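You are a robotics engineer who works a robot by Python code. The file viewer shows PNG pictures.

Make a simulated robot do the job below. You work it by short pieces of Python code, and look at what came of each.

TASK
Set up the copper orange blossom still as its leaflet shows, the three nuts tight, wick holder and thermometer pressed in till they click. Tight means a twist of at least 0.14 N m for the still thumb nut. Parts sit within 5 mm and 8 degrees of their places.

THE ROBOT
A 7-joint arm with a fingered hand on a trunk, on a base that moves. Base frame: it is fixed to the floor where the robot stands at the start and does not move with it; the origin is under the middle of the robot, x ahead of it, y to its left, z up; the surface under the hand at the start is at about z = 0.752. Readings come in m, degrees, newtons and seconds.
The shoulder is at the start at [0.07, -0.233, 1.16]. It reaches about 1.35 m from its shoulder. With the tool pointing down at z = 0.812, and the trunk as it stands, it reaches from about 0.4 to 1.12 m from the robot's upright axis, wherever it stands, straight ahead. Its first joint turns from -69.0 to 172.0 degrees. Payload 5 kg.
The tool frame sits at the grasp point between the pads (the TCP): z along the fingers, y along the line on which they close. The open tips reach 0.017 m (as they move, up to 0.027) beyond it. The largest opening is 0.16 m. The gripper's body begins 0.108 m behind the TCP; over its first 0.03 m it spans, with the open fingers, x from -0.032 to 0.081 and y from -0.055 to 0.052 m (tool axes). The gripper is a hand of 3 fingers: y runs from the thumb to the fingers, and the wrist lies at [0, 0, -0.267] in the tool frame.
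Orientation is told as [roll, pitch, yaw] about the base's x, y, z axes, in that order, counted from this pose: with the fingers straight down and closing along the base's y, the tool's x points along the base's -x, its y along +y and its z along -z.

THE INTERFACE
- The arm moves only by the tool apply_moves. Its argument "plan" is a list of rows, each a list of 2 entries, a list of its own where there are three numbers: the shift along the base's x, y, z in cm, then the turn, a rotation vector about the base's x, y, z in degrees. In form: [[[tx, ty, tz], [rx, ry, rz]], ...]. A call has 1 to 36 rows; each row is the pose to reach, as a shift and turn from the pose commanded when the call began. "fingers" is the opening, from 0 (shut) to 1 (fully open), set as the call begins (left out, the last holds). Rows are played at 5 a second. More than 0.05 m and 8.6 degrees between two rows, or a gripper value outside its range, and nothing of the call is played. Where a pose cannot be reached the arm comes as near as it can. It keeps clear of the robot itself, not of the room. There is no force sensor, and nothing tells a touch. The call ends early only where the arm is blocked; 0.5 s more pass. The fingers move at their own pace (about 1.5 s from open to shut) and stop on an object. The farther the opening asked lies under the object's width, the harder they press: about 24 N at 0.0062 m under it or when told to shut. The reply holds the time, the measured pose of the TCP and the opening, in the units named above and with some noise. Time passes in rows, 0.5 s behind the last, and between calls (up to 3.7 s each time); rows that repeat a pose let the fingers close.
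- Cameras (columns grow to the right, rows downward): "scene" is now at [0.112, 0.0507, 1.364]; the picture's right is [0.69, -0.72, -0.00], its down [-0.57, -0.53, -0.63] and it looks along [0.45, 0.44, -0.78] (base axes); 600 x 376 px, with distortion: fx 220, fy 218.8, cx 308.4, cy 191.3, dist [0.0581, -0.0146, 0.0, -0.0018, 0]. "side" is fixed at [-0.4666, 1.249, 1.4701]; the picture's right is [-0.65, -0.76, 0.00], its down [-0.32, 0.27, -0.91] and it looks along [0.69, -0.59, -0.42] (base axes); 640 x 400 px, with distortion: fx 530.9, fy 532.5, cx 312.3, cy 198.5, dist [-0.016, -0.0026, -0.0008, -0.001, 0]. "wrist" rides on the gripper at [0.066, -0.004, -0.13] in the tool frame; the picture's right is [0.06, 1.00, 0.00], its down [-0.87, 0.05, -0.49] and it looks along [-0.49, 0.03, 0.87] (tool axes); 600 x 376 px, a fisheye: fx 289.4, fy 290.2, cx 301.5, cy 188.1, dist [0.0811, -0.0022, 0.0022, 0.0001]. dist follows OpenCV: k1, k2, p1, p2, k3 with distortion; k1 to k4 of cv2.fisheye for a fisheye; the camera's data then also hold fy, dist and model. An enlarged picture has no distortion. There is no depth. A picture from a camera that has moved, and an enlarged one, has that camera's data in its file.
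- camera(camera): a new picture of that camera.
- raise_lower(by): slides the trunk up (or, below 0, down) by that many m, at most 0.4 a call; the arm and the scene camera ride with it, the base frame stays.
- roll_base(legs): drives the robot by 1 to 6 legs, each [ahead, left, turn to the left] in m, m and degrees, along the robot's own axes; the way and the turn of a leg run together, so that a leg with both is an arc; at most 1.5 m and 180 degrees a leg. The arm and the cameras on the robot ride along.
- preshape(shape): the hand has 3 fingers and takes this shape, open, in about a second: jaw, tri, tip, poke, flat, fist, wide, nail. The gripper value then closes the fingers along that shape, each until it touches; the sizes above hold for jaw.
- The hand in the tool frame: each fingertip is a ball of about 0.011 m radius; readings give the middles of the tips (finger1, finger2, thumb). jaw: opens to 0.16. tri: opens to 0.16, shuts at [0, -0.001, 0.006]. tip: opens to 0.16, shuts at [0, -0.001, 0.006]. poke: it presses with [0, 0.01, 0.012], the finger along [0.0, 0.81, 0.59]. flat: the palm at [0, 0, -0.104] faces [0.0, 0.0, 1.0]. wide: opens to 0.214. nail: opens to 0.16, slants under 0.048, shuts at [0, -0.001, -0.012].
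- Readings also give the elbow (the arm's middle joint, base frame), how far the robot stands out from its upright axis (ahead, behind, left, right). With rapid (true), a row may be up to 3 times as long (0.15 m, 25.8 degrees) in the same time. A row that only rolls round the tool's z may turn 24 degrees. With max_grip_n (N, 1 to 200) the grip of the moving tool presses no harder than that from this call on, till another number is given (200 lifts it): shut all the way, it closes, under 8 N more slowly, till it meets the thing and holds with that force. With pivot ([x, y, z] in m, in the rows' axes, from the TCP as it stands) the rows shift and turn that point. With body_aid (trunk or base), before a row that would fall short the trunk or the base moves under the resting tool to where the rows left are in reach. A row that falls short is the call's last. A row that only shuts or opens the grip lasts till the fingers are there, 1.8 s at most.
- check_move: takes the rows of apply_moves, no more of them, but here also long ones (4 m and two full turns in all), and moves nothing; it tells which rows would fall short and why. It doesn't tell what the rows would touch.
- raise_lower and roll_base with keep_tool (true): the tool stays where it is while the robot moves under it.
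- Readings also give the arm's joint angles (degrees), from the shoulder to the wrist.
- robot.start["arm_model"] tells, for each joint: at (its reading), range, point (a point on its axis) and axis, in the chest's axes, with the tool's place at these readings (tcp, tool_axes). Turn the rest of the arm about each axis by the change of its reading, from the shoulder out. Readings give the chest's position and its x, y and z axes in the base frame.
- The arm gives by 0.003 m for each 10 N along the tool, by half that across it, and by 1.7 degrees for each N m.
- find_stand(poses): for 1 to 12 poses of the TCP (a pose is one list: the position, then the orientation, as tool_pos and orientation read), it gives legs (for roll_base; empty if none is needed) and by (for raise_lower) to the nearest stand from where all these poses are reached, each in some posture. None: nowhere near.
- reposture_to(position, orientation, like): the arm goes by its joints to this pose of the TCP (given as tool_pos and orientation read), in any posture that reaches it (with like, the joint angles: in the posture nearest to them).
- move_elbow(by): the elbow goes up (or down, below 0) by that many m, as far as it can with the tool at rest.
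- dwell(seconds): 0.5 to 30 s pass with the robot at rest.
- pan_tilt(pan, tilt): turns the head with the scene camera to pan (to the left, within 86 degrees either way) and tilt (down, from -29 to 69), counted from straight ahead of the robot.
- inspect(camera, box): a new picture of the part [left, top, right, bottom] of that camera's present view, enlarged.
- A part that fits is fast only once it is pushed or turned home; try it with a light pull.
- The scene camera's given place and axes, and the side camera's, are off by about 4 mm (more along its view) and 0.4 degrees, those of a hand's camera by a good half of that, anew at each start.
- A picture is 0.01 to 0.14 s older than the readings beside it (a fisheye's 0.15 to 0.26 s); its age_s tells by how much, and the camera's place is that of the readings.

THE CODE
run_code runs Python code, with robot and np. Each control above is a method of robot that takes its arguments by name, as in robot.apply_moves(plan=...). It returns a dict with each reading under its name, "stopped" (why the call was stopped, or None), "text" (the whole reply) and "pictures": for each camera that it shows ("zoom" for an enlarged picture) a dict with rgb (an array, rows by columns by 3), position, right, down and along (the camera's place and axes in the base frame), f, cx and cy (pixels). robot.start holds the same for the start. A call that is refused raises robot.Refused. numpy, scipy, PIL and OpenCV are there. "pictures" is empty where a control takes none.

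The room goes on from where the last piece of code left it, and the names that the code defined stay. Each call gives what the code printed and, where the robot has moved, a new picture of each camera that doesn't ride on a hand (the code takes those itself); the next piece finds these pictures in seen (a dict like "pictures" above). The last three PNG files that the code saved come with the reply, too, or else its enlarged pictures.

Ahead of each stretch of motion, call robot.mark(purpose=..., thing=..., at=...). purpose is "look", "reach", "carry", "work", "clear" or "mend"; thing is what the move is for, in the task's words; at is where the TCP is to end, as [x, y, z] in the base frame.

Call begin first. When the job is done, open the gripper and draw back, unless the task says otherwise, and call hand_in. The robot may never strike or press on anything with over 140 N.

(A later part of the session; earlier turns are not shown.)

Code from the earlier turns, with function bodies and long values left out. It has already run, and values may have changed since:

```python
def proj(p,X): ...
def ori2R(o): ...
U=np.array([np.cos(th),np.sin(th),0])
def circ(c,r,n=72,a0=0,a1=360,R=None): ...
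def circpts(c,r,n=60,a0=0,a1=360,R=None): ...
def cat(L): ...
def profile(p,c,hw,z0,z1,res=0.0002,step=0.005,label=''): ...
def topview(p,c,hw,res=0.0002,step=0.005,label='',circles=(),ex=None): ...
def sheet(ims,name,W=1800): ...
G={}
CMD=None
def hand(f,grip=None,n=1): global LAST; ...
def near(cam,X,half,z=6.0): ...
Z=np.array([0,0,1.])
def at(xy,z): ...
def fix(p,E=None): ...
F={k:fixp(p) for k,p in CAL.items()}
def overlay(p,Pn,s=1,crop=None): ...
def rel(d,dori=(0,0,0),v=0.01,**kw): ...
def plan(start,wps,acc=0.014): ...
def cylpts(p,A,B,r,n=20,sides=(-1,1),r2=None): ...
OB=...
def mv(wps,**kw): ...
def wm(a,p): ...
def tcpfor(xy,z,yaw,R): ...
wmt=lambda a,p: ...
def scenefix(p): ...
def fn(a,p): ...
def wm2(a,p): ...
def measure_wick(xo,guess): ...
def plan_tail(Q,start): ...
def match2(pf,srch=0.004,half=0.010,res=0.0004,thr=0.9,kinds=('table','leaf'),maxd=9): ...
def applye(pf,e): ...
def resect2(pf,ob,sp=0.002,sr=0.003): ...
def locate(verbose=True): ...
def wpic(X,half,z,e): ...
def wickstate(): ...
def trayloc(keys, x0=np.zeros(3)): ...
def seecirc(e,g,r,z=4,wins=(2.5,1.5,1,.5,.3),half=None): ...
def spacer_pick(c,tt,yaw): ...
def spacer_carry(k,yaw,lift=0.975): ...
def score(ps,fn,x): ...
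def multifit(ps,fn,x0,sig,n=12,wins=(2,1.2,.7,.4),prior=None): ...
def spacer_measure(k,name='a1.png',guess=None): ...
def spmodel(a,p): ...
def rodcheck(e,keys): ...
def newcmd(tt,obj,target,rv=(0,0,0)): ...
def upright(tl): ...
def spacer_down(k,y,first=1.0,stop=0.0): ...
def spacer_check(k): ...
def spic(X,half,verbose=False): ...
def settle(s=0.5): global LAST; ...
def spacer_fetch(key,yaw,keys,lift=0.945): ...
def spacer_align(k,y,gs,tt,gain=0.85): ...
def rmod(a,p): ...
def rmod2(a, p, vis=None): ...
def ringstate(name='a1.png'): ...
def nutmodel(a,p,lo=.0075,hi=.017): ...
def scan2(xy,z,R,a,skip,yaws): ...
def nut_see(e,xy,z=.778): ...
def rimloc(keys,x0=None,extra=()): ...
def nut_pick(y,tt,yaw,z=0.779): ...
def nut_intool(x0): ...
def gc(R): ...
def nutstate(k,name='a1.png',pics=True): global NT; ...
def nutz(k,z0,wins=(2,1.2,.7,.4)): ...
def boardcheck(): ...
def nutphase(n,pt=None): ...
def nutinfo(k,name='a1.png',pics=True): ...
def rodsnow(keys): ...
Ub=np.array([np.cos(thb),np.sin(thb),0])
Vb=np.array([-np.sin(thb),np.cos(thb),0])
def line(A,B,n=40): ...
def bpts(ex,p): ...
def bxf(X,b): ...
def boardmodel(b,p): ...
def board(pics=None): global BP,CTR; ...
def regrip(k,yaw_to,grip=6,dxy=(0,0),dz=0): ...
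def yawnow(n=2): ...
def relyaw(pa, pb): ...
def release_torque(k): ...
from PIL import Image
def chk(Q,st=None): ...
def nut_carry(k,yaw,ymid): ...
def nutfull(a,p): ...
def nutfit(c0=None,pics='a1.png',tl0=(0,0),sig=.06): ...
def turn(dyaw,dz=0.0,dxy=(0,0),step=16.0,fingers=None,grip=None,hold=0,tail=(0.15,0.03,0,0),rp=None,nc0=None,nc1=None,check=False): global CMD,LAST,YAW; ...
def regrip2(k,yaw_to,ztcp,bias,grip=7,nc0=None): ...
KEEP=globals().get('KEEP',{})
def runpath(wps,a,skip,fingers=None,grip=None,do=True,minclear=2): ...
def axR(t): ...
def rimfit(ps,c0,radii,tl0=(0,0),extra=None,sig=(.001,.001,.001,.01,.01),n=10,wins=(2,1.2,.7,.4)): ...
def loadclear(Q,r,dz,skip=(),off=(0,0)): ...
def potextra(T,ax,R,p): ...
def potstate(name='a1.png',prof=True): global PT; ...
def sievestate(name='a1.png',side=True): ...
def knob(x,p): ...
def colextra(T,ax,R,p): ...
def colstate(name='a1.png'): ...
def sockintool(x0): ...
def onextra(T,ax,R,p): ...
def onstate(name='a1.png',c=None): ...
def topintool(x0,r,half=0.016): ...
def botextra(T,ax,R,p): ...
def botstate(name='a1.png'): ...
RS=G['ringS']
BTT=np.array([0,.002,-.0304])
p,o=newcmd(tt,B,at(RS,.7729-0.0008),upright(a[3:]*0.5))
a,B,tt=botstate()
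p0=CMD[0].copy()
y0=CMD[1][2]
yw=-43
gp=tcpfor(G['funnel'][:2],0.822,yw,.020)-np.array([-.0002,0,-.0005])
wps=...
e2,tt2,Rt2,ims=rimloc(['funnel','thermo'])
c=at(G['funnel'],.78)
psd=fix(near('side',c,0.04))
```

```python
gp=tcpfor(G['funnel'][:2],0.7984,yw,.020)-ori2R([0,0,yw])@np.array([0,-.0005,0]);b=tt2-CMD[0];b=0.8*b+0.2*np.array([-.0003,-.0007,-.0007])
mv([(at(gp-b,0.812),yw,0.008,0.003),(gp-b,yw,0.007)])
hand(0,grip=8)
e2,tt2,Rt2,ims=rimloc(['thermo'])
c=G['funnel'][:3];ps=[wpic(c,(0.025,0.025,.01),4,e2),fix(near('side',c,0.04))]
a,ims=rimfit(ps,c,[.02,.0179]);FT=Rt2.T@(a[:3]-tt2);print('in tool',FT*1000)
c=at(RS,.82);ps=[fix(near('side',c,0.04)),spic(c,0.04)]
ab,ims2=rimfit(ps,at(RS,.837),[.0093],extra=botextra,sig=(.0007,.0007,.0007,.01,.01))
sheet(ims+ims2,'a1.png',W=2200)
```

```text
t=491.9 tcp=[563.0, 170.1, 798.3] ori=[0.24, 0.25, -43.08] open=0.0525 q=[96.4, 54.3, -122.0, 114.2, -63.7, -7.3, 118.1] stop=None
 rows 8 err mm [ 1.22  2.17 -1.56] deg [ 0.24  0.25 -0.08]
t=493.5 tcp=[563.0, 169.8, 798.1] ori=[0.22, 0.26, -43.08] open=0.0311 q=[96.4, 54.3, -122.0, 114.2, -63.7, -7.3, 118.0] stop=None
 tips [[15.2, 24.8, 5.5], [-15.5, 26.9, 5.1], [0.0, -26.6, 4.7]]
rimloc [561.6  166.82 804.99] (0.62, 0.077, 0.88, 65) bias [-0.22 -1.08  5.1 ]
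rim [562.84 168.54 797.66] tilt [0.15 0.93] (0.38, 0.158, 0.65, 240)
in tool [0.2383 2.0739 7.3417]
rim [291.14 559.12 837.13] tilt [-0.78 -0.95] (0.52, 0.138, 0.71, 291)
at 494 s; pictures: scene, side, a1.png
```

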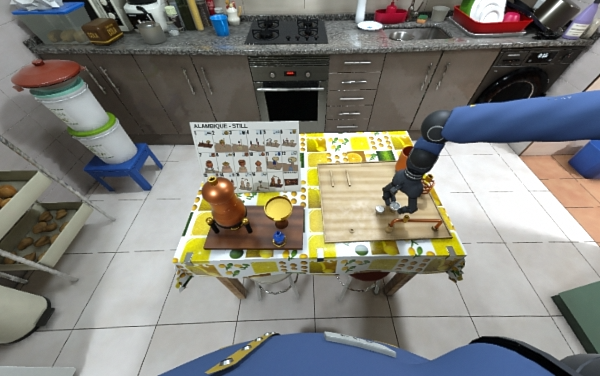

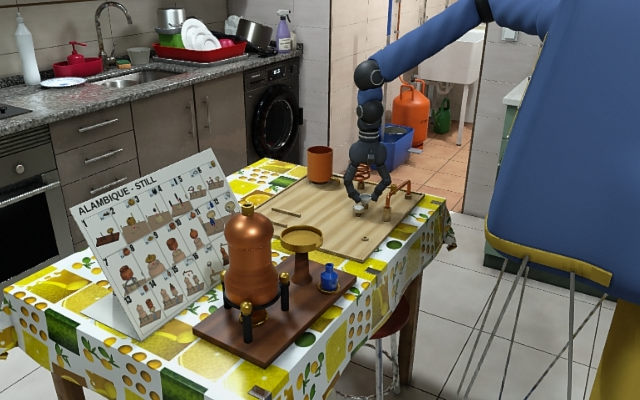

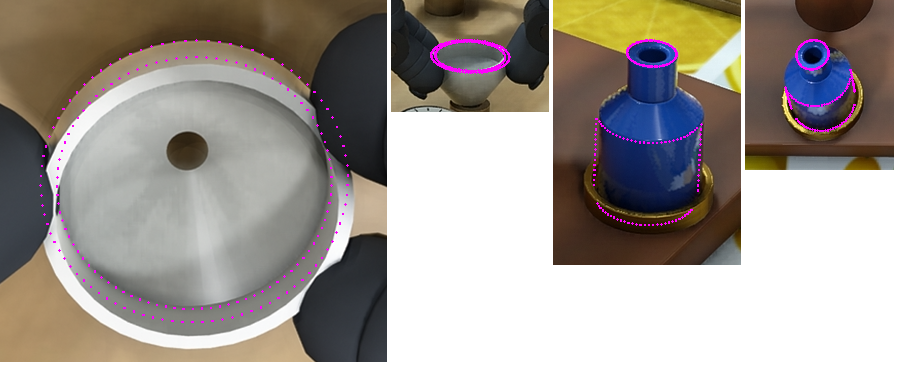

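```python
BOT=np.array([.29114,.55915,.8371])
FT=topintool(np.array([0,.002,.0012]),[.02,.0179],0.025)
OB.pop('funnel',None)
p0=CMD[0].copy();y0=CMD[1][2];yw=17.
tp=at(BOT,BOT[2]+.005+.038)-ori2R([0,0,yw])@FT-np.array([0,-.0009,-.0002])-0.003*Ub
robot.mark(purpose='carry',thing='funnel',at=[float(tp[0]),float(tp[1]),0.864])
wps=[(at(p0,0.835),y0,0.009,0.008),(at(p0+np.array([-.015,.025,0]),0.90),y0+8,0.03,0.03),(at(tp-0.032*Ub-0.14*Vb,0.905),yw-2,0.04,0.05),(at(tp-0.024*Ub-0.012*Vb,0.897),yw,0.03,0.015),(at(tp,tp[2]+.004),yw,0.012,0.003),(tp,yw,0.006)]
Q=runpath(wps,.028,(),do=False);print(loadclear(Q,.02,.04))
mv(wps,acc=0.011);settle(0.5)
def funextra(T,ax,R,p):
    if p.get('cam')=='wrist': return []
    return [cylpts(p,T-.029*ax,T-.035*ax,FSR,8)]
FSR=.0045
def funstate(name='a1.png',spout=True):
    e,tt,Rt=locate();c=tt+Rt@FT
    ps=[wpic(c,(0.025,.025,.01),4,e),fix(near('side',c-.025*Z,0.045)),spic(c-.025*Z,0.045)];ps[0]['cam']='wrist'
    a,ims=rimfit(ps,c,[.02,.0179],sig=(.0007,.0007,.0007,.02,.02),n=16);print('in tool',Rt.T@(a[:3]-tt)*1000)
    B=a[:3]-.036*axR(a[3:])[0];print('tip',B*1000,(B[:2]-BOT[:2])*1000)
    sheet([ims[0],profile(ps[1],BOT,0.035,0.815,0.895,res=0.00012),profile(ps[2],BOT,0.035,0.80,0.915,res=0.00016)],name,W=2200);return a,B,tt
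a,B,tt=funstate()
```

```text
top in tool [-0.4847  2.3154] (0.6, 0.151, 0.79, 105)
rows 26 clear [(7.6, 'dish', 22), (7.6, 'dish', 23), (7.6, 'dish', 24)]
26 every row is in reach
[(3.5, 'bottle', 23), (9.3, 'dish', 23), (22.2, 'thermo', 0), (43.9, 'pipe', 7), (65.2, 'rests', 4)]
t=498.8 tcp=[288.5, 557.2, 880.8] ori=[0.17, 0.36, 17.21] open=0.0302 q=[97.8, 7.7, -110.8, 122.9, -69.1, -3.9, 113.8] stop=None
 rows 26 err mm [ 0.02  0.39 -0.7 ] deg [0.17 0.36 0.21]
located [288.85 556.39 881.86] [ 0.07  0.37 17.14] (39, 30, 0.12) sd [0.06 0.09 0.08] bias [ 0.36 -0.42  0.36] vs read [ 0.34 -0.82  1.06]
rim [288.78 559.1  880.4 ] tilt [-0.82  2.18] (0.53, 0.086, 0.82, 379)
in tool [-0.7491  2.6075  1.4604]
tip [289.296  557.7327 844.4301] [-1.844  -1.4173]
at 499 s; pictures: scene, side, a1.png
```

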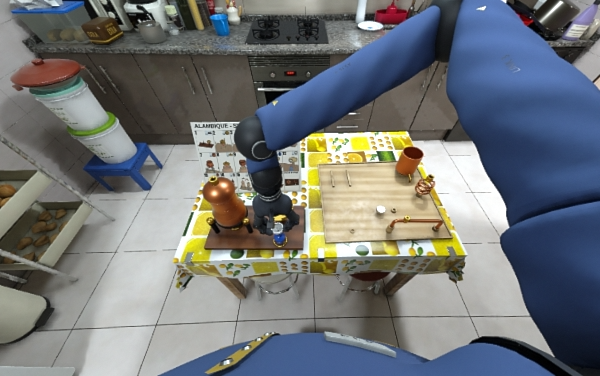

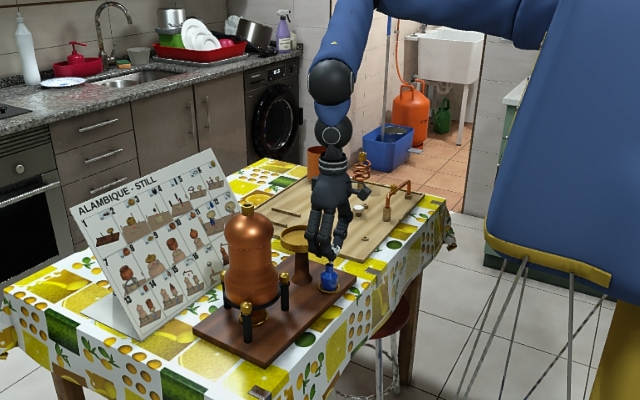

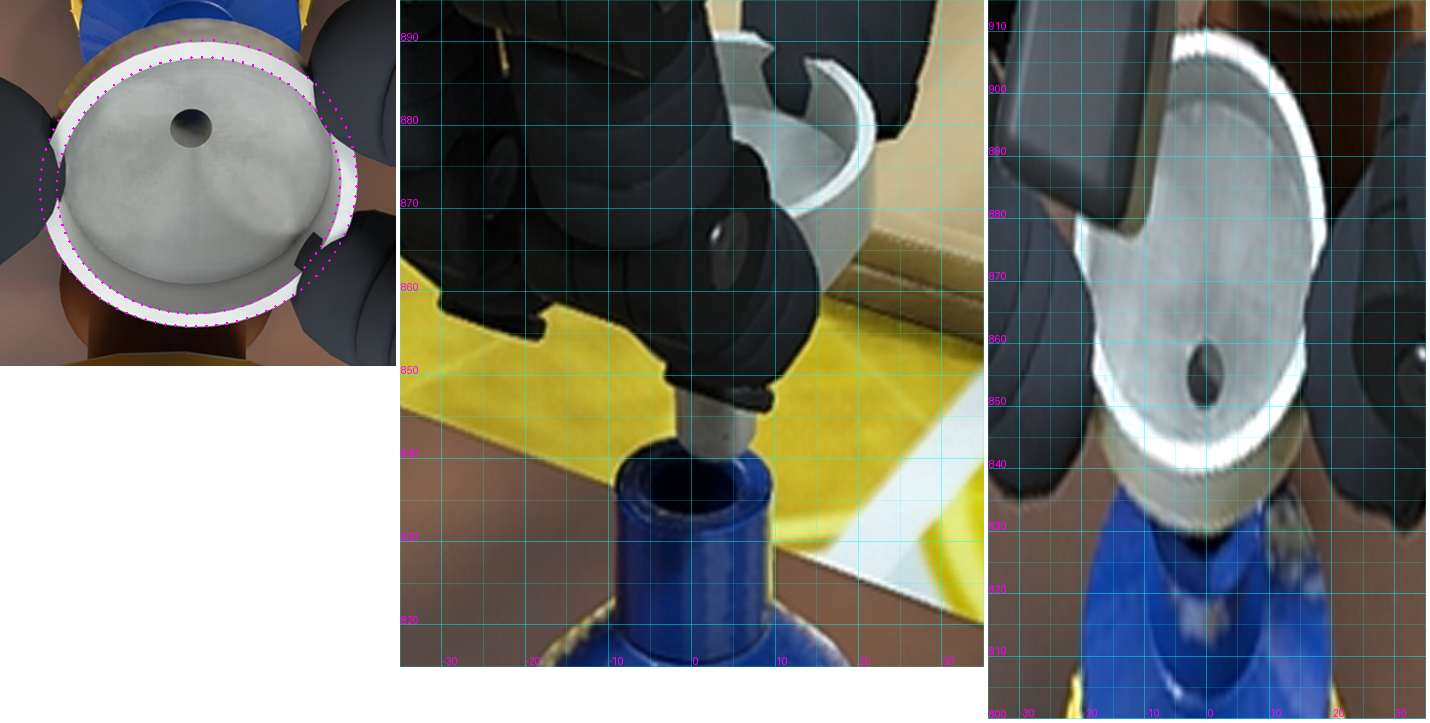

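```python
FT=np.array([-.00075,.0026,.00146])
B=a[:3]-.038*axR(a[3:])[0]+np.array([-.0002,-.0002,0])
p,o=newcmd(tt,B,at(BOT,BOT[2]+.002),upright(a[3:]*0.9))
mv([(p,o,0.003,0.0005),(p-0.005*Z,o,0.002)])
a,B,tt=funstate()
```

```text
t=501.6 tcp=[291.3, 558.2, 872.1] ori=[2.0, 0.55, 17.07] open=0.0302 q=[96.6, 9.2, -111.1, 123.0, -67.7, -5.6, 112.3] stop=None
 rows 11 err mm [ 0.24  1.03 -0.99] deg [-0.08  0.42  0.07]
located [291.03 556.43 872.93] [ 2.    0.54 17.18] (42, 32, 0.14) sd [0.05 0.07 0.08] bias [ 0.03 -0.73 -0.18] vs read [-0.22 -1.76  0.81]
rim [290.76 559.62 871.61] tilt [-0.59  1.45] (0.53, 0.068, 0.86, 366)
in tool [-0.6933  3.0832  1.4155]
tip [291.1323 558.7084 835.6256] [-0.0077 -0.4416]
at 502 s; pictures: scene, side, a1.png
```

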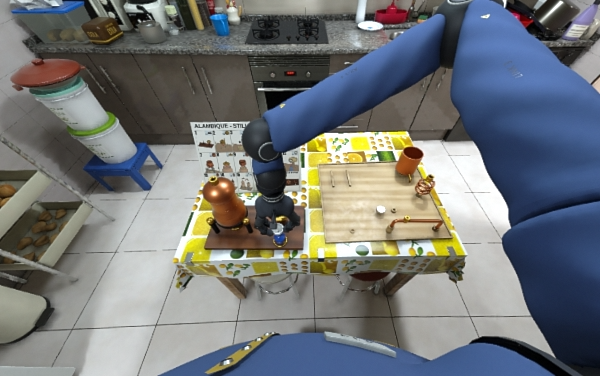

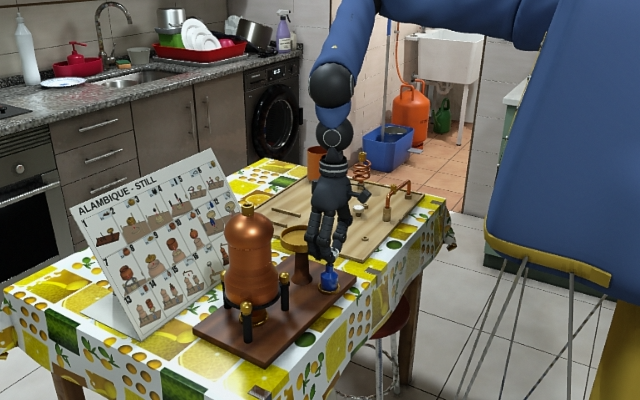

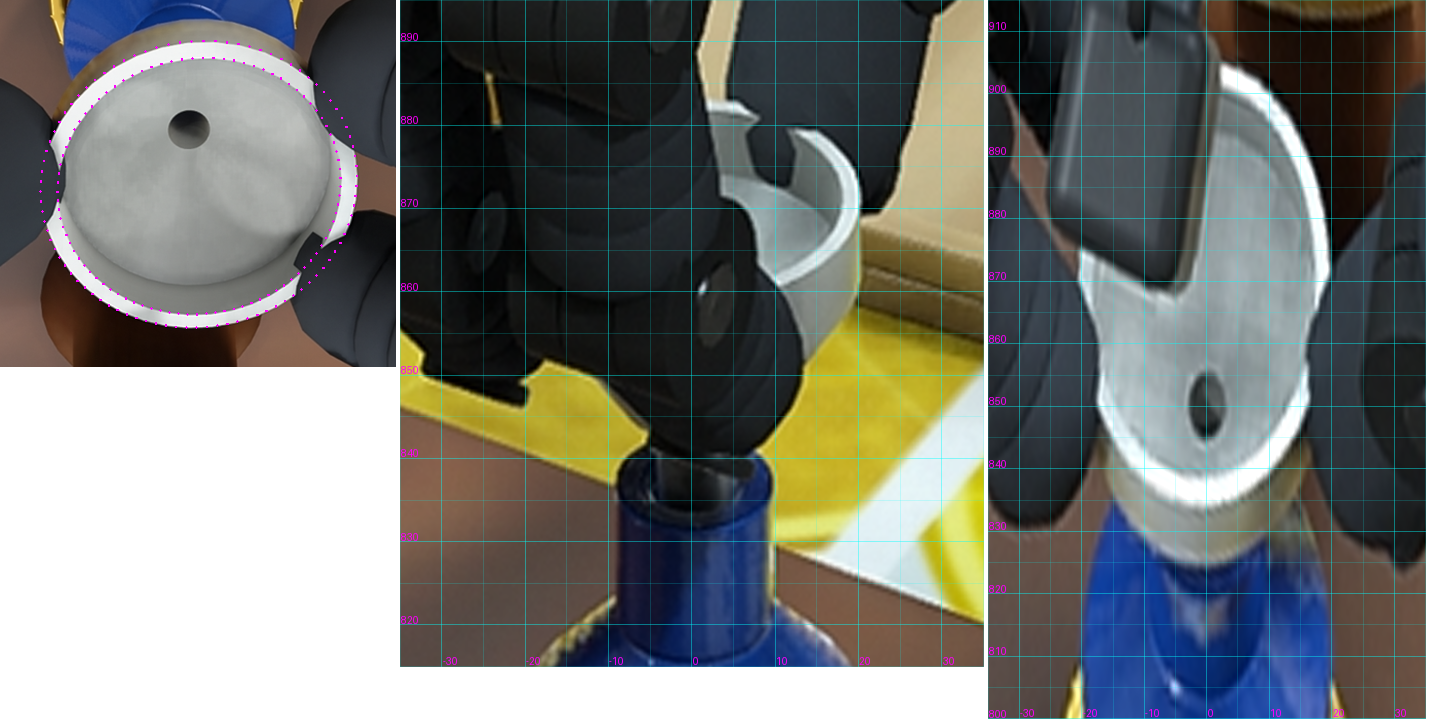

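```python
rel((0.0002,-0.0003,-0.0093),v=0.003)
a,B,tt=funstate()
```

```text
t=503.3 tcp=[293.4, 557.5, 863.7] ori=[2.01, 0.57, 17.04] open=0.0302 q=[96.6, 8.9, -111.9, 122.6, -67.0, -5.9, 112.0] stop=None
 rows 8 err mm [ 2.21  0.61 -0.11] deg [-0.07  0.44  0.04]
located [291.86 557.29 864.49] [ 1.96  0.56 17.17] (30, 22, 0.2) sd [0.05 0.08 0.08] bias [0.66 0.44 0.68] vs read [-1.55 -0.17  0.8 ]
rim [291.55 560.58 863.21] tilt [-0.24  1.64] (0.49, 0.101, 0.83, 357)
in tool [-0.6822  3.1887  1.3855]
tip [291.6975 559.55   827.2267] [0.5575 0.4   ]
at 503 s; pictures: scene, side, a1.png
```

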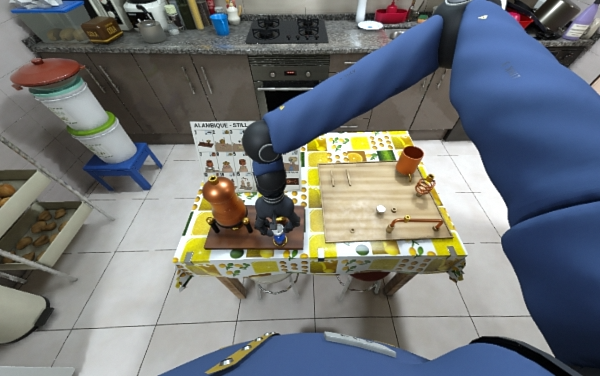

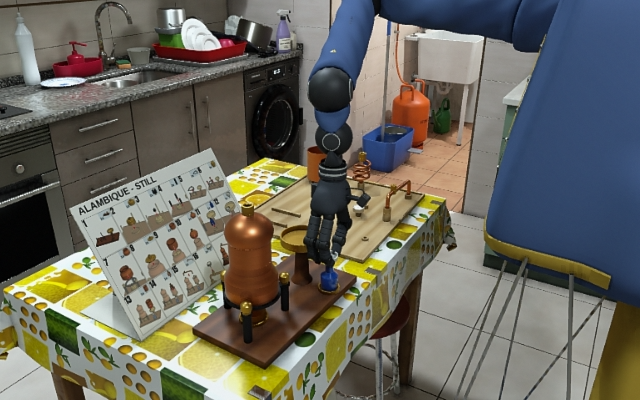

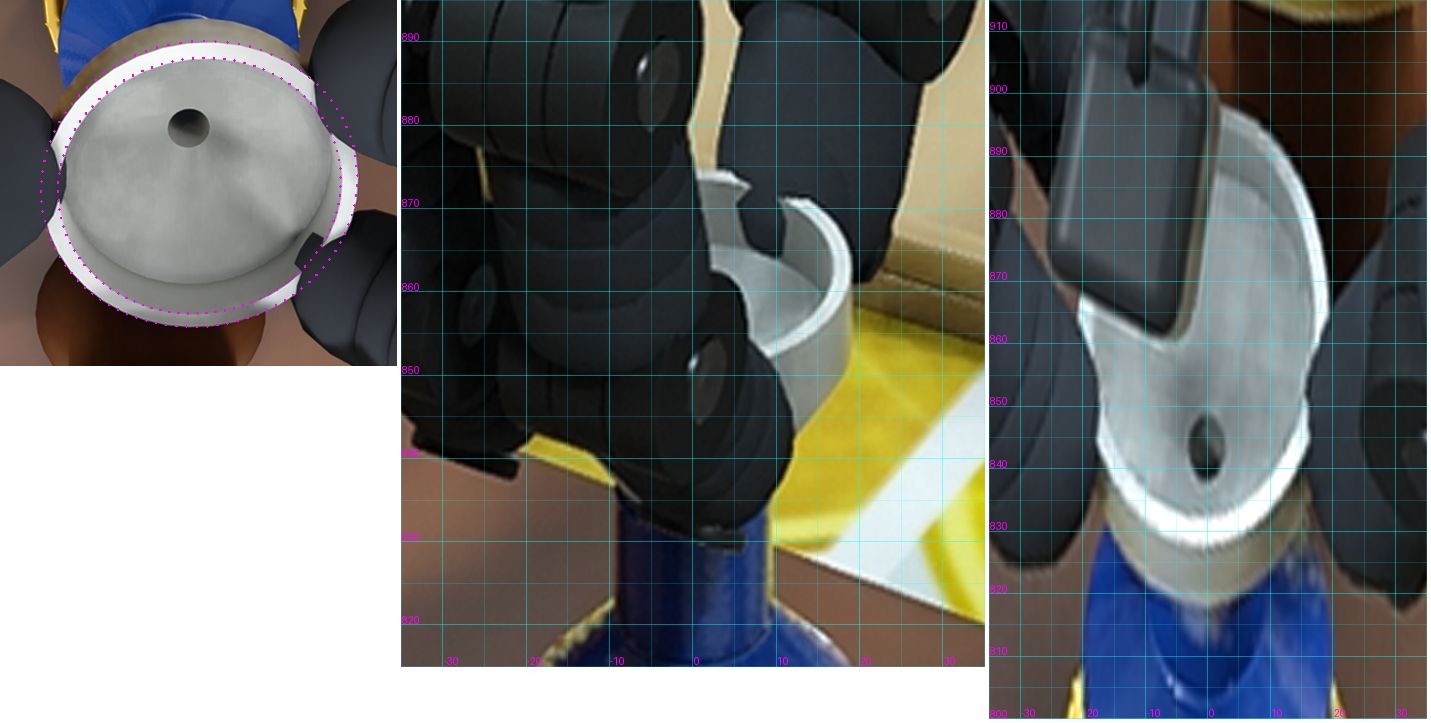

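```python
C=G['cond'];c=at(C,.80)-0.03*U
psd=fix(near('side',c,(0.09,0.07,0.08)));pc=spic(c,(0.09,0.07,0.08))
ims=[profile(psd,C[:3],0.095,0.73,0.90,res=0.0002),profile(pc,C[:3],0.08,0.69,0.91,res=0.00026),Image.fromarray(KEEP['onion']['spout']['rgb']),topview(F['wrist1'],at(C,.78),0.1,res=0.0003,step=0.01),topview(F['wrist2'],at(C,.78),0.1,res=0.0003,step=0.01)]
sheet(ims,'a1.png',W=2300)
```

```text
at 503 s; pictures: none, as the robot has not moved
```

View /workdir/runs/start0/a1.png

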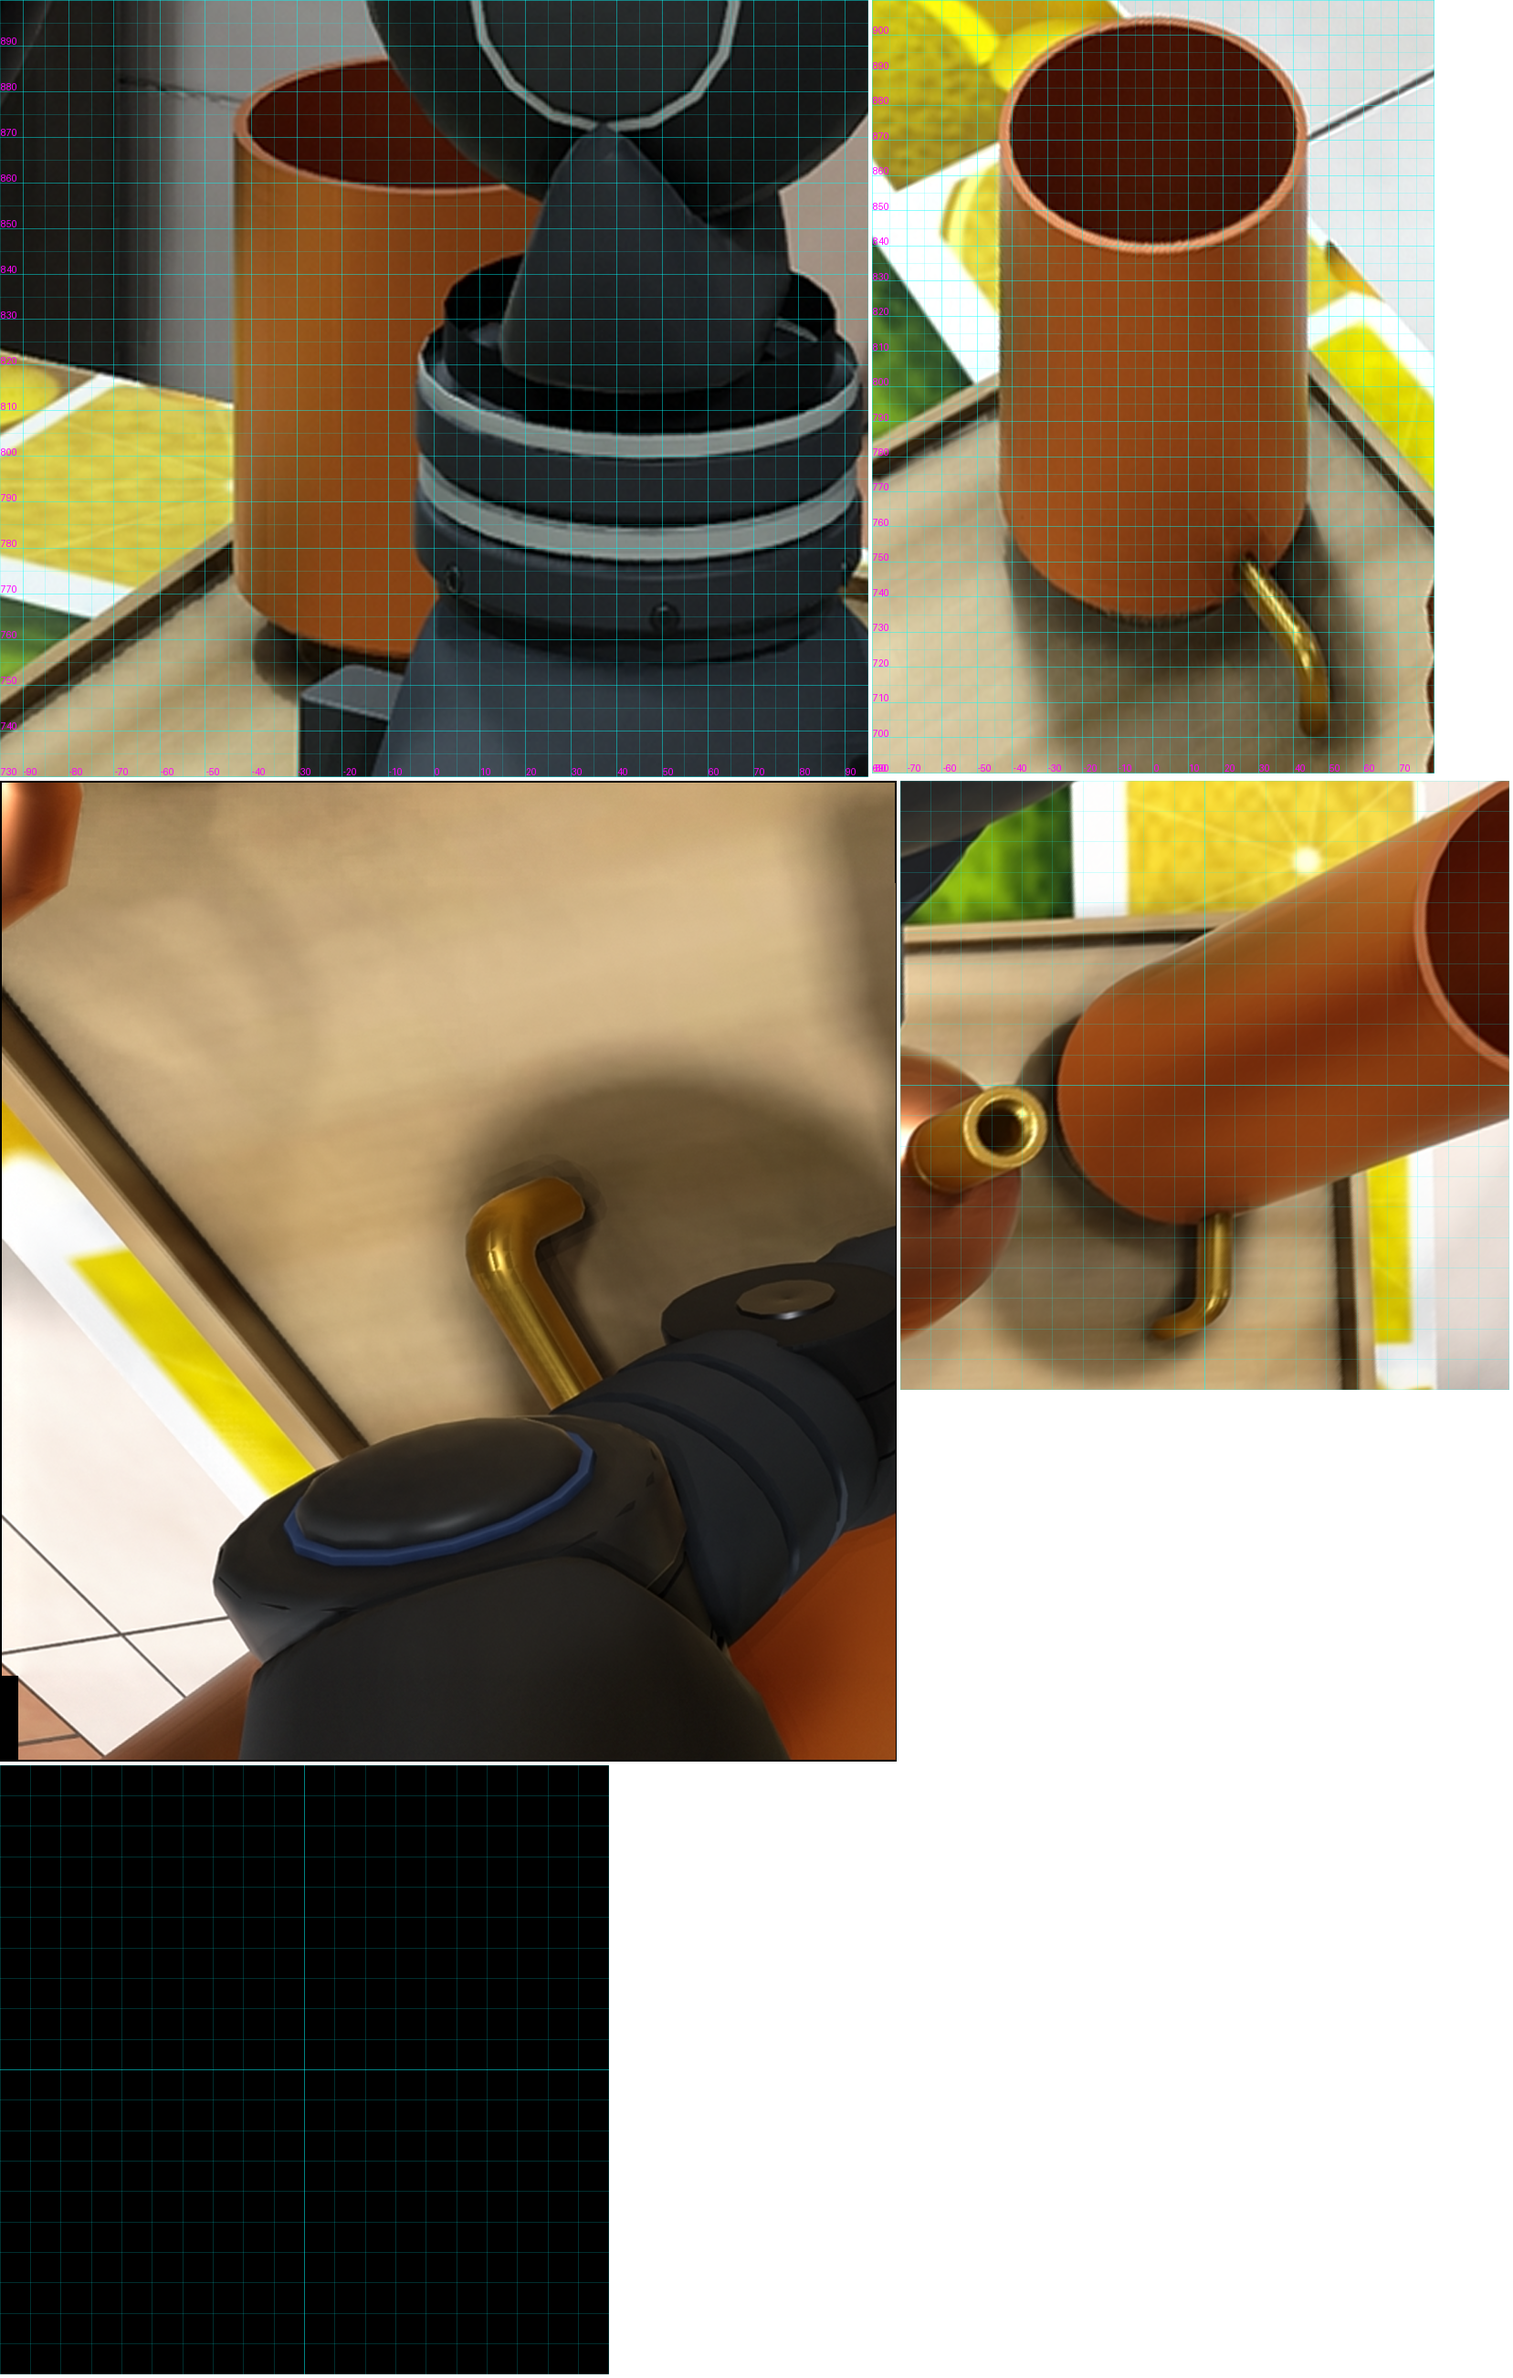

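```python
def tubepts(p,L,r):
    L=np.asarray(L);T=np.gradient(L,axis=0);T/=np.linalg.norm(T,axis=1)[:,None];v=p['position']-L;w=np.cross(T,v);w/=np.linalg.norm(w,axis=1)[:,None]
    return np.vstack([L+r*w,L-r*w]),np.vstack([T,T])
def spoutline(Rb,zh,rb,zt,sl=0.,r0=.048):
    # (radial, z) centre line; zh is the height at the bend, sl the slope
    s=np.linspace(r0,Rb-rb,12);A=np.c_[s,zh+(Rb-rb-s)*sl];t=np.radians(np.linspace(10,80,7));Bn=np.c_[Rb-rb+rb*np.sin(t),zh-rb+rb*np.cos(t)]
    zz=np.linspace(zh-rb,zt+.001,6);return np.vstack([A,Bn,np.c_[np.full(6,Rb),zz]])
def spm(x,p):
    d=np.array([np.cos(x[0]*10),np.sin(x[0]*10),0]);l=spoutline(x[1],x[2],x[3],x[4]);L=at(C,0)+l[:,:1]*d+l[:,1:]*Z
    hdg=np.degrees(np.arctan2(*(p['position'][:2]-L[-1,:2])[::-1]))
    return cat([tubepts(p,L,x[5]),circpts(at(L[-1],x[4]),x[5],10,hdg-70,hdg+70)])
def crop(p,X,half):
    uv=proj(p,X+np.array([[a,b,c] for a in(-1,1) for b in(-1,1) for c in(-1,1)])*half);x0,y0=np.maximum(uv.min(0).astype(int),0);x1,y1=uv.max(0).astype(int)
    q=dict(p);q['rgb']=p['rgb'][y0:y1,x0:x1];q['cx']=p['cx']-x0;q['cy']=p['cy']-y0;return q
ps=[pc,KEEP['onion']['spout'],F['wrist1'],F['side0']]
x,q=multifit(ps,spm,[np.radians(197.5)/10,.075,.7805,.008,.7615,.004],[.003,.002,.0015,.001,.001,.0002],n=40,wins=(2.5,1.5,1,.6))
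print(np.degrees(x[0]*10),x[1:]*1000,q);SP=x.copy()
sheet([overlay(p,spm(x,p)[0],s,crop=60) for p,s in zip(ps,(6,1,3,6))],'a1.png',W=2000)
```

```text
200.32804618105664 [ 74.7615 780.0853   9.3862 763.2738   3.899 ] (0.58, 0.147, 0.68, 230)
at 503 s; pictures: a1.png
```

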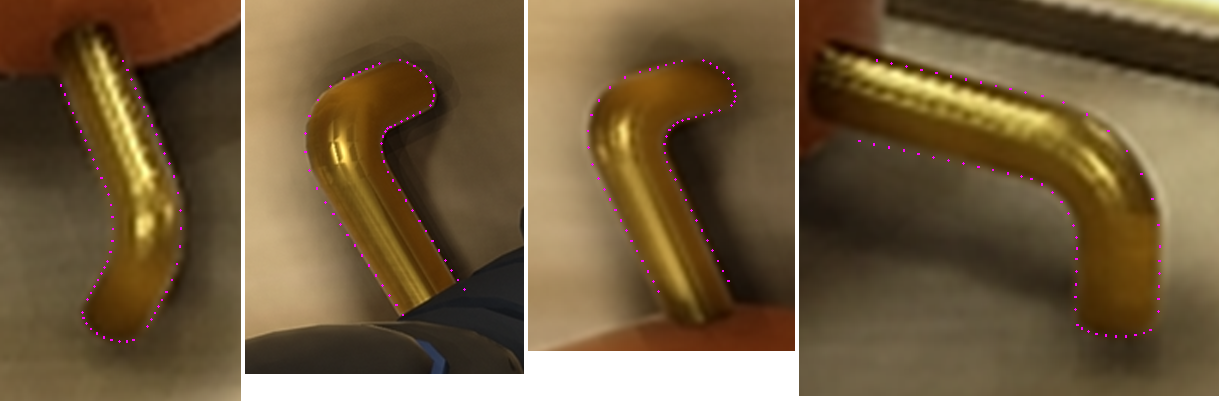

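```python
robot.mark(purpose='clear',thing='funnel',at=[float(v) for v in CMD[0]-0.01*Ub+0.06*Z])
p0=CMD[0].copy();o0=CMD[1].copy()
hand(0.31)
OB['bottle']=[(BOT[0],BOT[1],.02,.8635)]
mv([(at(p0-0.003*Ub,0.89),o0,0.012,0.008),(at(p0-0.006*Ub-0.004*Vb,0.93),[0,0,17.5],0.02)])
p0=CMD[0].copy()
yw=20.3;gp=tcpfor(C[:2],0.8665,yw,.0439)-np.array([-.0003,-.0003,-.0005])
robot.mark(purpose='reach',thing='condenser',at=[float(v) for v in gp])
wps=[(at(p0+np.array([0.05,-0.06,0]),0.95),18,0.035,0.03),(at(gp+np.array([-0.025,0.02,0]),0.955),yw,0.045,0.03),(at(gp,0.905),yw,0.025,0.008),(gp,yw,0.014)]
Q=runpath(wps,.064,('cond',),do=False)
c=at(BOT,.85);psd=fix(near('side',c,0.045));pc=spic(c,0.045)
a,ims=rimfit([psd,pc],at(BOT,.863),[.02,.0179]);FUN=a[:3].copy()
sheet([profile(psd,BOT,0.05,0.76,0.90,res=0.0002)]+ims,'a1.png')
```

```text
t=504.5 tcp=[293.4, 557.5, 863.7] ori=[2.01, 0.55, 17.04] open=0.049 q=[96.6, 8.9, -111.9, 122.6, -67.0, -5.9, 112.0] stop=None
 tips [[14.9, 35.7, 7.6], [-14.8, 35.6, 7.2], [-0.4, -36.3, 5.8]]
t=506.4 tcp=[288.2, 553.3, 930.3] ori=[0.42, 0.34, 17.61] open=0.0494 q=[101.7, 8.9, -108.0, 125.6, -70.1, 0.2, 115.2] stop=None
 rows 9 err mm [1.57 2.09 0.25] deg [0.42 0.34 0.11]
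rows 25 clear [(31.3, 'dish', 1), (34.2, 'dish', 0), (38.1, 'dish', 2)]
25 every row is in reach
rim [291.32 559.64 861.35] tilt [-0.09 -0.12] (0.86, 0.058, 1.0, 345)
at 506 s; pictures: scene, side, a1.png
```

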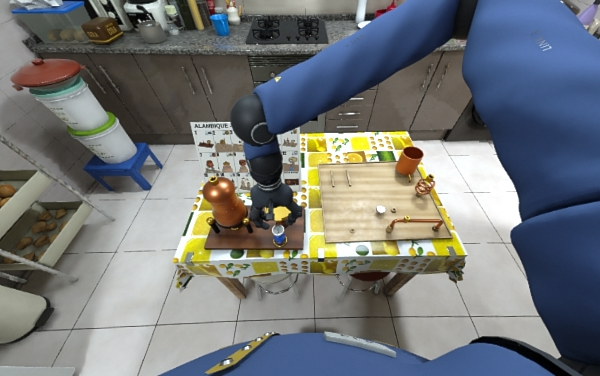

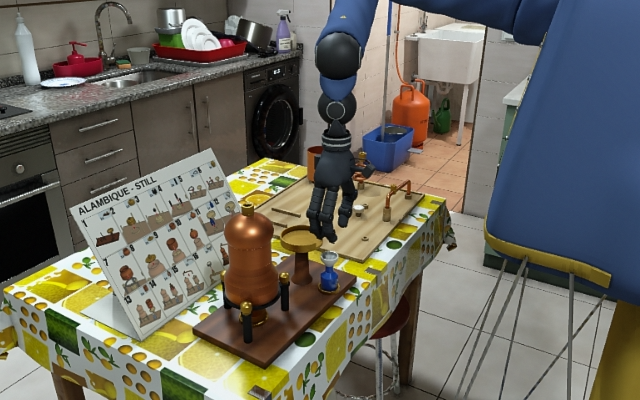

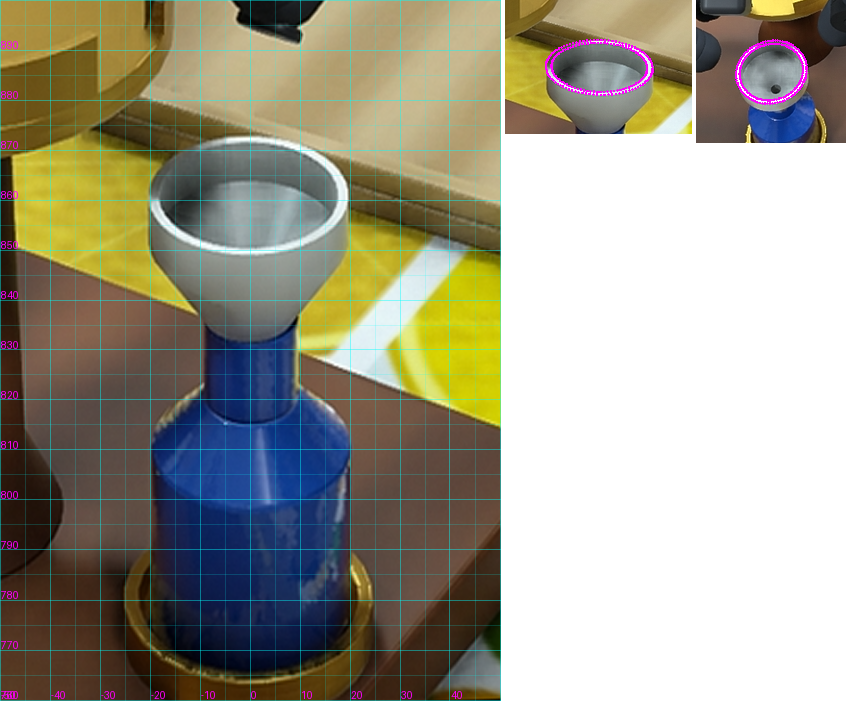

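```python
e,tt,Rt=locate();D=G['dish']
KEEP['dish']=wpic(at(D,.885),(0.055,0.055,.01),3,e)
im0=topview(KEEP['dish'],D[:3],0.06,res=0.00015,ex=-Vb)
mv(wps,fingers=0.66);settle(0.5)
e2,tt2,Rt2,ims=rimloc(['cond'])
print((tcpfor(C[:2],0.8665,yw,.0439)-tt2)*1000)
pw=wpic(at(C,.80),(0.05,.05,.05),2.5,e2)
sheet([im0,Image.fromarray(pw['rgb'])],'a1.png',W=2000)
```

```text
located [287.03 550.46 930.38] [ 0.28  0.34 17.65] (64, 57, 0.09) sd [0.05 0.08 0.07] bias [ 0.37 -0.8   0.38] vs read [-1.2  -2.89  0.12]
t=511.5 tcp=[813.7, 138.4, 865.2] ori=[0.28, 0.12, 20.42] open=0.1036 q=[101.7, 43.9, -125.2, 79.1, -64.8, 13.1, 33.0] stop=None
 rows 25 err mm [-0.08  2.09 -1.82] deg [0.28 0.12 0.12]
rimloc [814.03 136.92 865.7 ] (0.9, 0.049, 1.0, 160) bias [ 0.24  0.58 -1.3 ]
[-0.5423 -0.8798  0.7952]
at 512 s; pictures: scene, side, a1.png
```

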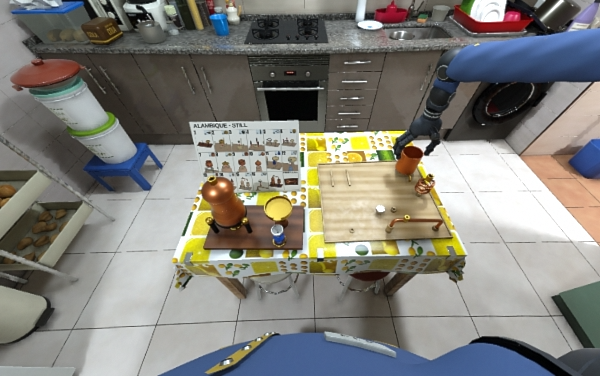

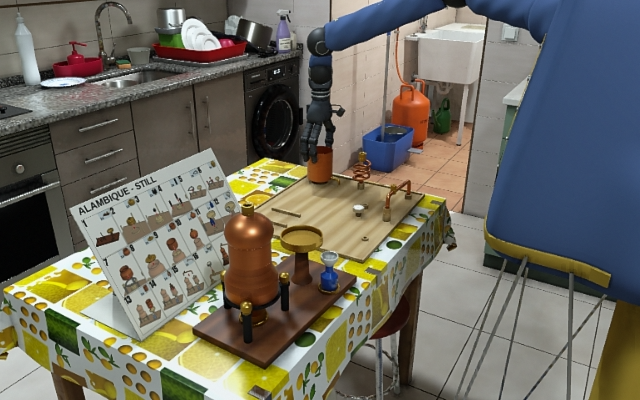

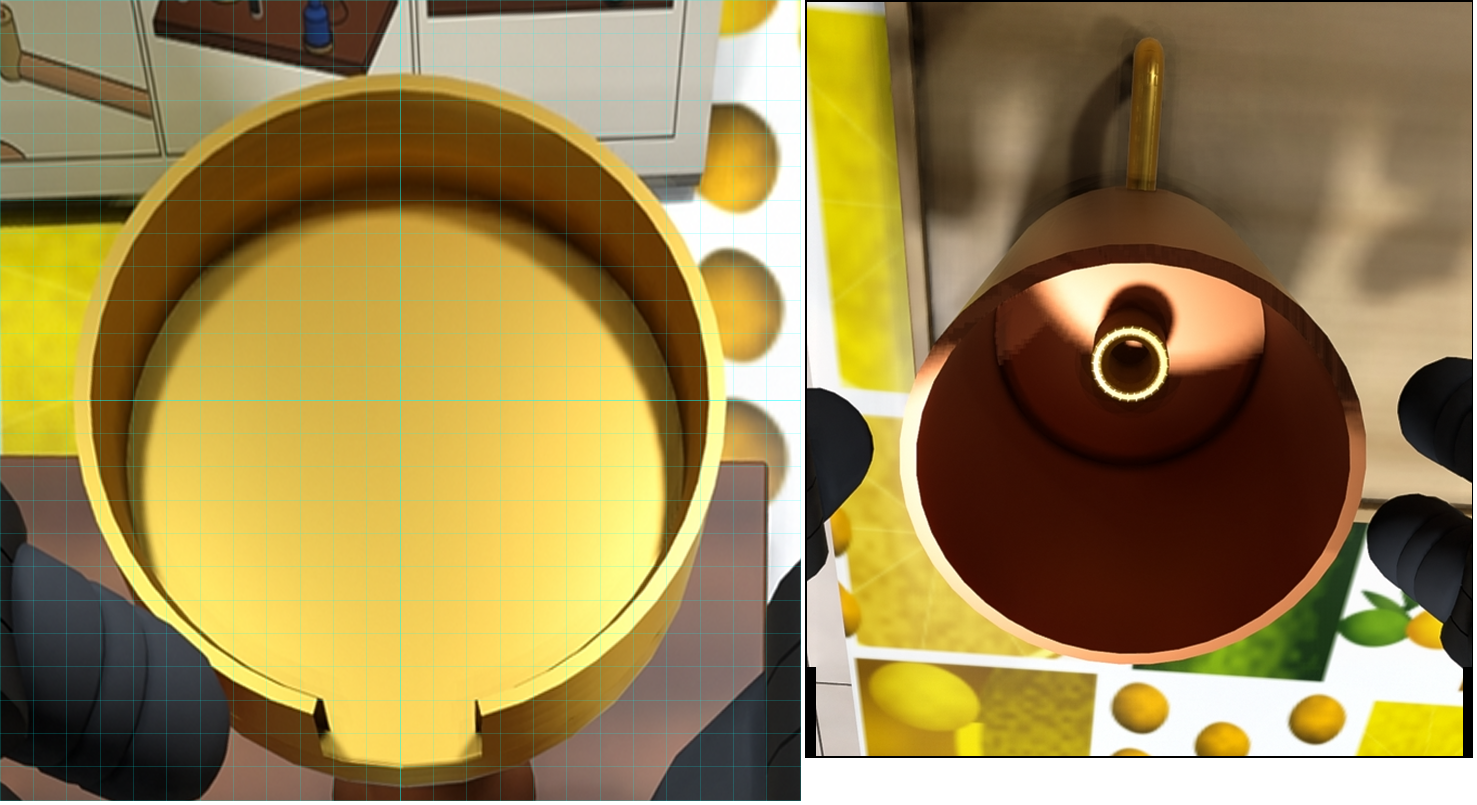

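```python
KEEP['cond']=pw
x,q=multifit([pw],lambda x,p:cat([circpts(at(C,x[0]),x[1],50)]),[.795,.0115],[.005,.001],n=30);print('socket',x,q)
ims=[overlay(pw,circ(at(C,x[0]),x[1],50),2,crop=120)]
hand(0,grip=200,n=2)
KT=topintool(np.array([0.0008,.0006,C[2]*0+tt2[2]-C[2]]),[.0439,.0408],0.05)
OB.pop('cond',None)
p0=CMD[0].copy();y0=CMD[1][2];hd=np.degrees(np.arctan2(*(G['ringS'][:2]-D[:2])[::-1]))%360;yw=y0+hd-200.3-0.1;print(hd,yw)
tp=at(D,D[2]+.008+.100)-ori2R([0,0,yw])@KT-np.array([.0001,-.0007,-.0008])
robot.mark(purpose='carry',thing='condenser',at=[float(tp[0]),float(tp[1]),0.971])
d=(tp-p0)[:2];d/=np.linalg.norm(d)
wps=[(at(p0,0.90),y0,0.012,0.012),(at(p0[:2]+0.08*d,0.98),y0,0.03,0.05),(at(p0[:2]+0.35*d,1.025),yw+1,0.042,0.06),(at(tp,1.025),yw,0.04,0.02),(tp,yw,0.012)]
Q=plan(CMD,wps,0.01);print(len(Q),loadclear(Q,.044,.094),loadclear(Q,.005,.104,off=(-.071,-.024)))
mv(wps,acc=0.01);settle(0.5)
def conextra(T,ax,R,p):
    if p.get('cam')=='wrist': return []
    hdg=np.degrees(np.arctan2(*(p['position'][:2]-T[:2])[::-1]))
    return [cylpts(p,T-.025*ax,T-.08*ax,.0439,20)]
def constate(name='a1.png',c=None):
    e,tt,Rt=locate();c=tt+Rt@KT if c is None else c
    ps=[wpic(c-.05*Z,(0.05,.05,.055),2.5,e),fix(near('side',c-.06*Z-.015*Ub,0.085)),spic(c-.06*Z,0.085)];ps[0]['cam']='wrist'
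    a,im_=rimfit(ps,c,[.0439,.0408],extra=conextra);print('in tool',Rt.T@(a[:3]-tt)*1000)
    ax,R=axR(a[3:]);B=a[:3]-.1*ax;print('bottom',B*1000,(B[:2]-D[:2])*1000)
    def sp(x,p):
        d=np.array([np.cos(x[0]*10),np.sin(x[0]*10),0]);l=spoutline(*SP[1:5],sl=0.05);return tubepts(p,a[:3]+(l[:,:1]*d+(l[:,1:]-C[2])*Z)@R.T,SP[5])
    x,q=multifit(ps,sp,[np.radians(hd)/10],[.003],n=10);print('spout heading',np.degrees(x[0]*10),q,'want',hd)
    sheet([overlay(ps[0],sp(x,ps[0])[0]),profile(ps[1],D[:3],0.095,0.84,1.02,res=0.00028),profile(ps[2],D[:3],0.075,0.76,1.05,res=0.00036)],name,W=2200);return a,B,tt,np.degrees(x[0]*10)
a,B,tt,sh=constate();sheet(ims,'a2.png')
```

```text
socket [0.7986 0.0104] (0.86, 0.058, 0.96, 47)
t=514.0 tcp=[813.6, 138.5, 865.0] ori=[0.28, 0.12, 20.42] open=0.078 q=[101.7, 43.9, -125.2, 79.1, -64.8, 13.1, 33.0] stop=None
 tips [[15.3, 48.9, 5.8], [-14.8, 48.3, 5.5], [-0.1, -52.0, 4.4]]
top in tool [0.7226 0.0384] (0.72, 0.138, 0.9, 118)
196.7730304450247 16.673030445024686
27 [(7.2, 'dish', 24), (36.9, 'bottle', 24), (67.0, 'coil', 4), (74.7, 'nutC', 23), (80.9, 'still', 23)] [(20.0, 'dish', 22), (24.9, 'bottle', 24), (38.9, 'coil', 3), (111.4, 'nutC', 23), (120.0, 'thermo', 8)]
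t=519.5 tcp=[365.0, 583.3, 990.4] ori=[0.05, 0.08, 16.5] open=0.0777 q=[108.6, 10.5, -108.0, 117.7, -68.9, 9.4, 107.5] stop=None
 rows 27 err mm [ 1.43  0.92 -1.98] deg [ 0.05  0.08 -0.17]
located [363.87 582.1  991.58] [ 0.04  0.06 16.5 ] (79, 62, 0.1) sd [0.05 0.06 0.05] bias [ 0.32 -0.23 -0.81] vs read [-1.11 -1.15  1.27]
rim [363.17 581.82 999.43] tilt [-0.28  0.2 ] (0.73, 0.064, 0.96, 531)
in tool [ 0.7588 -0.0676 -7.8509]
bottom [363.6581 581.4633 899.4333] [ 0.712 -0.   ]
spout heading 196.0919669103461 (0.57, 0.168, 0.69, 134) want 196.7730304450247
at 520 s; pictures: scene, side, a1.png, a2.png
```

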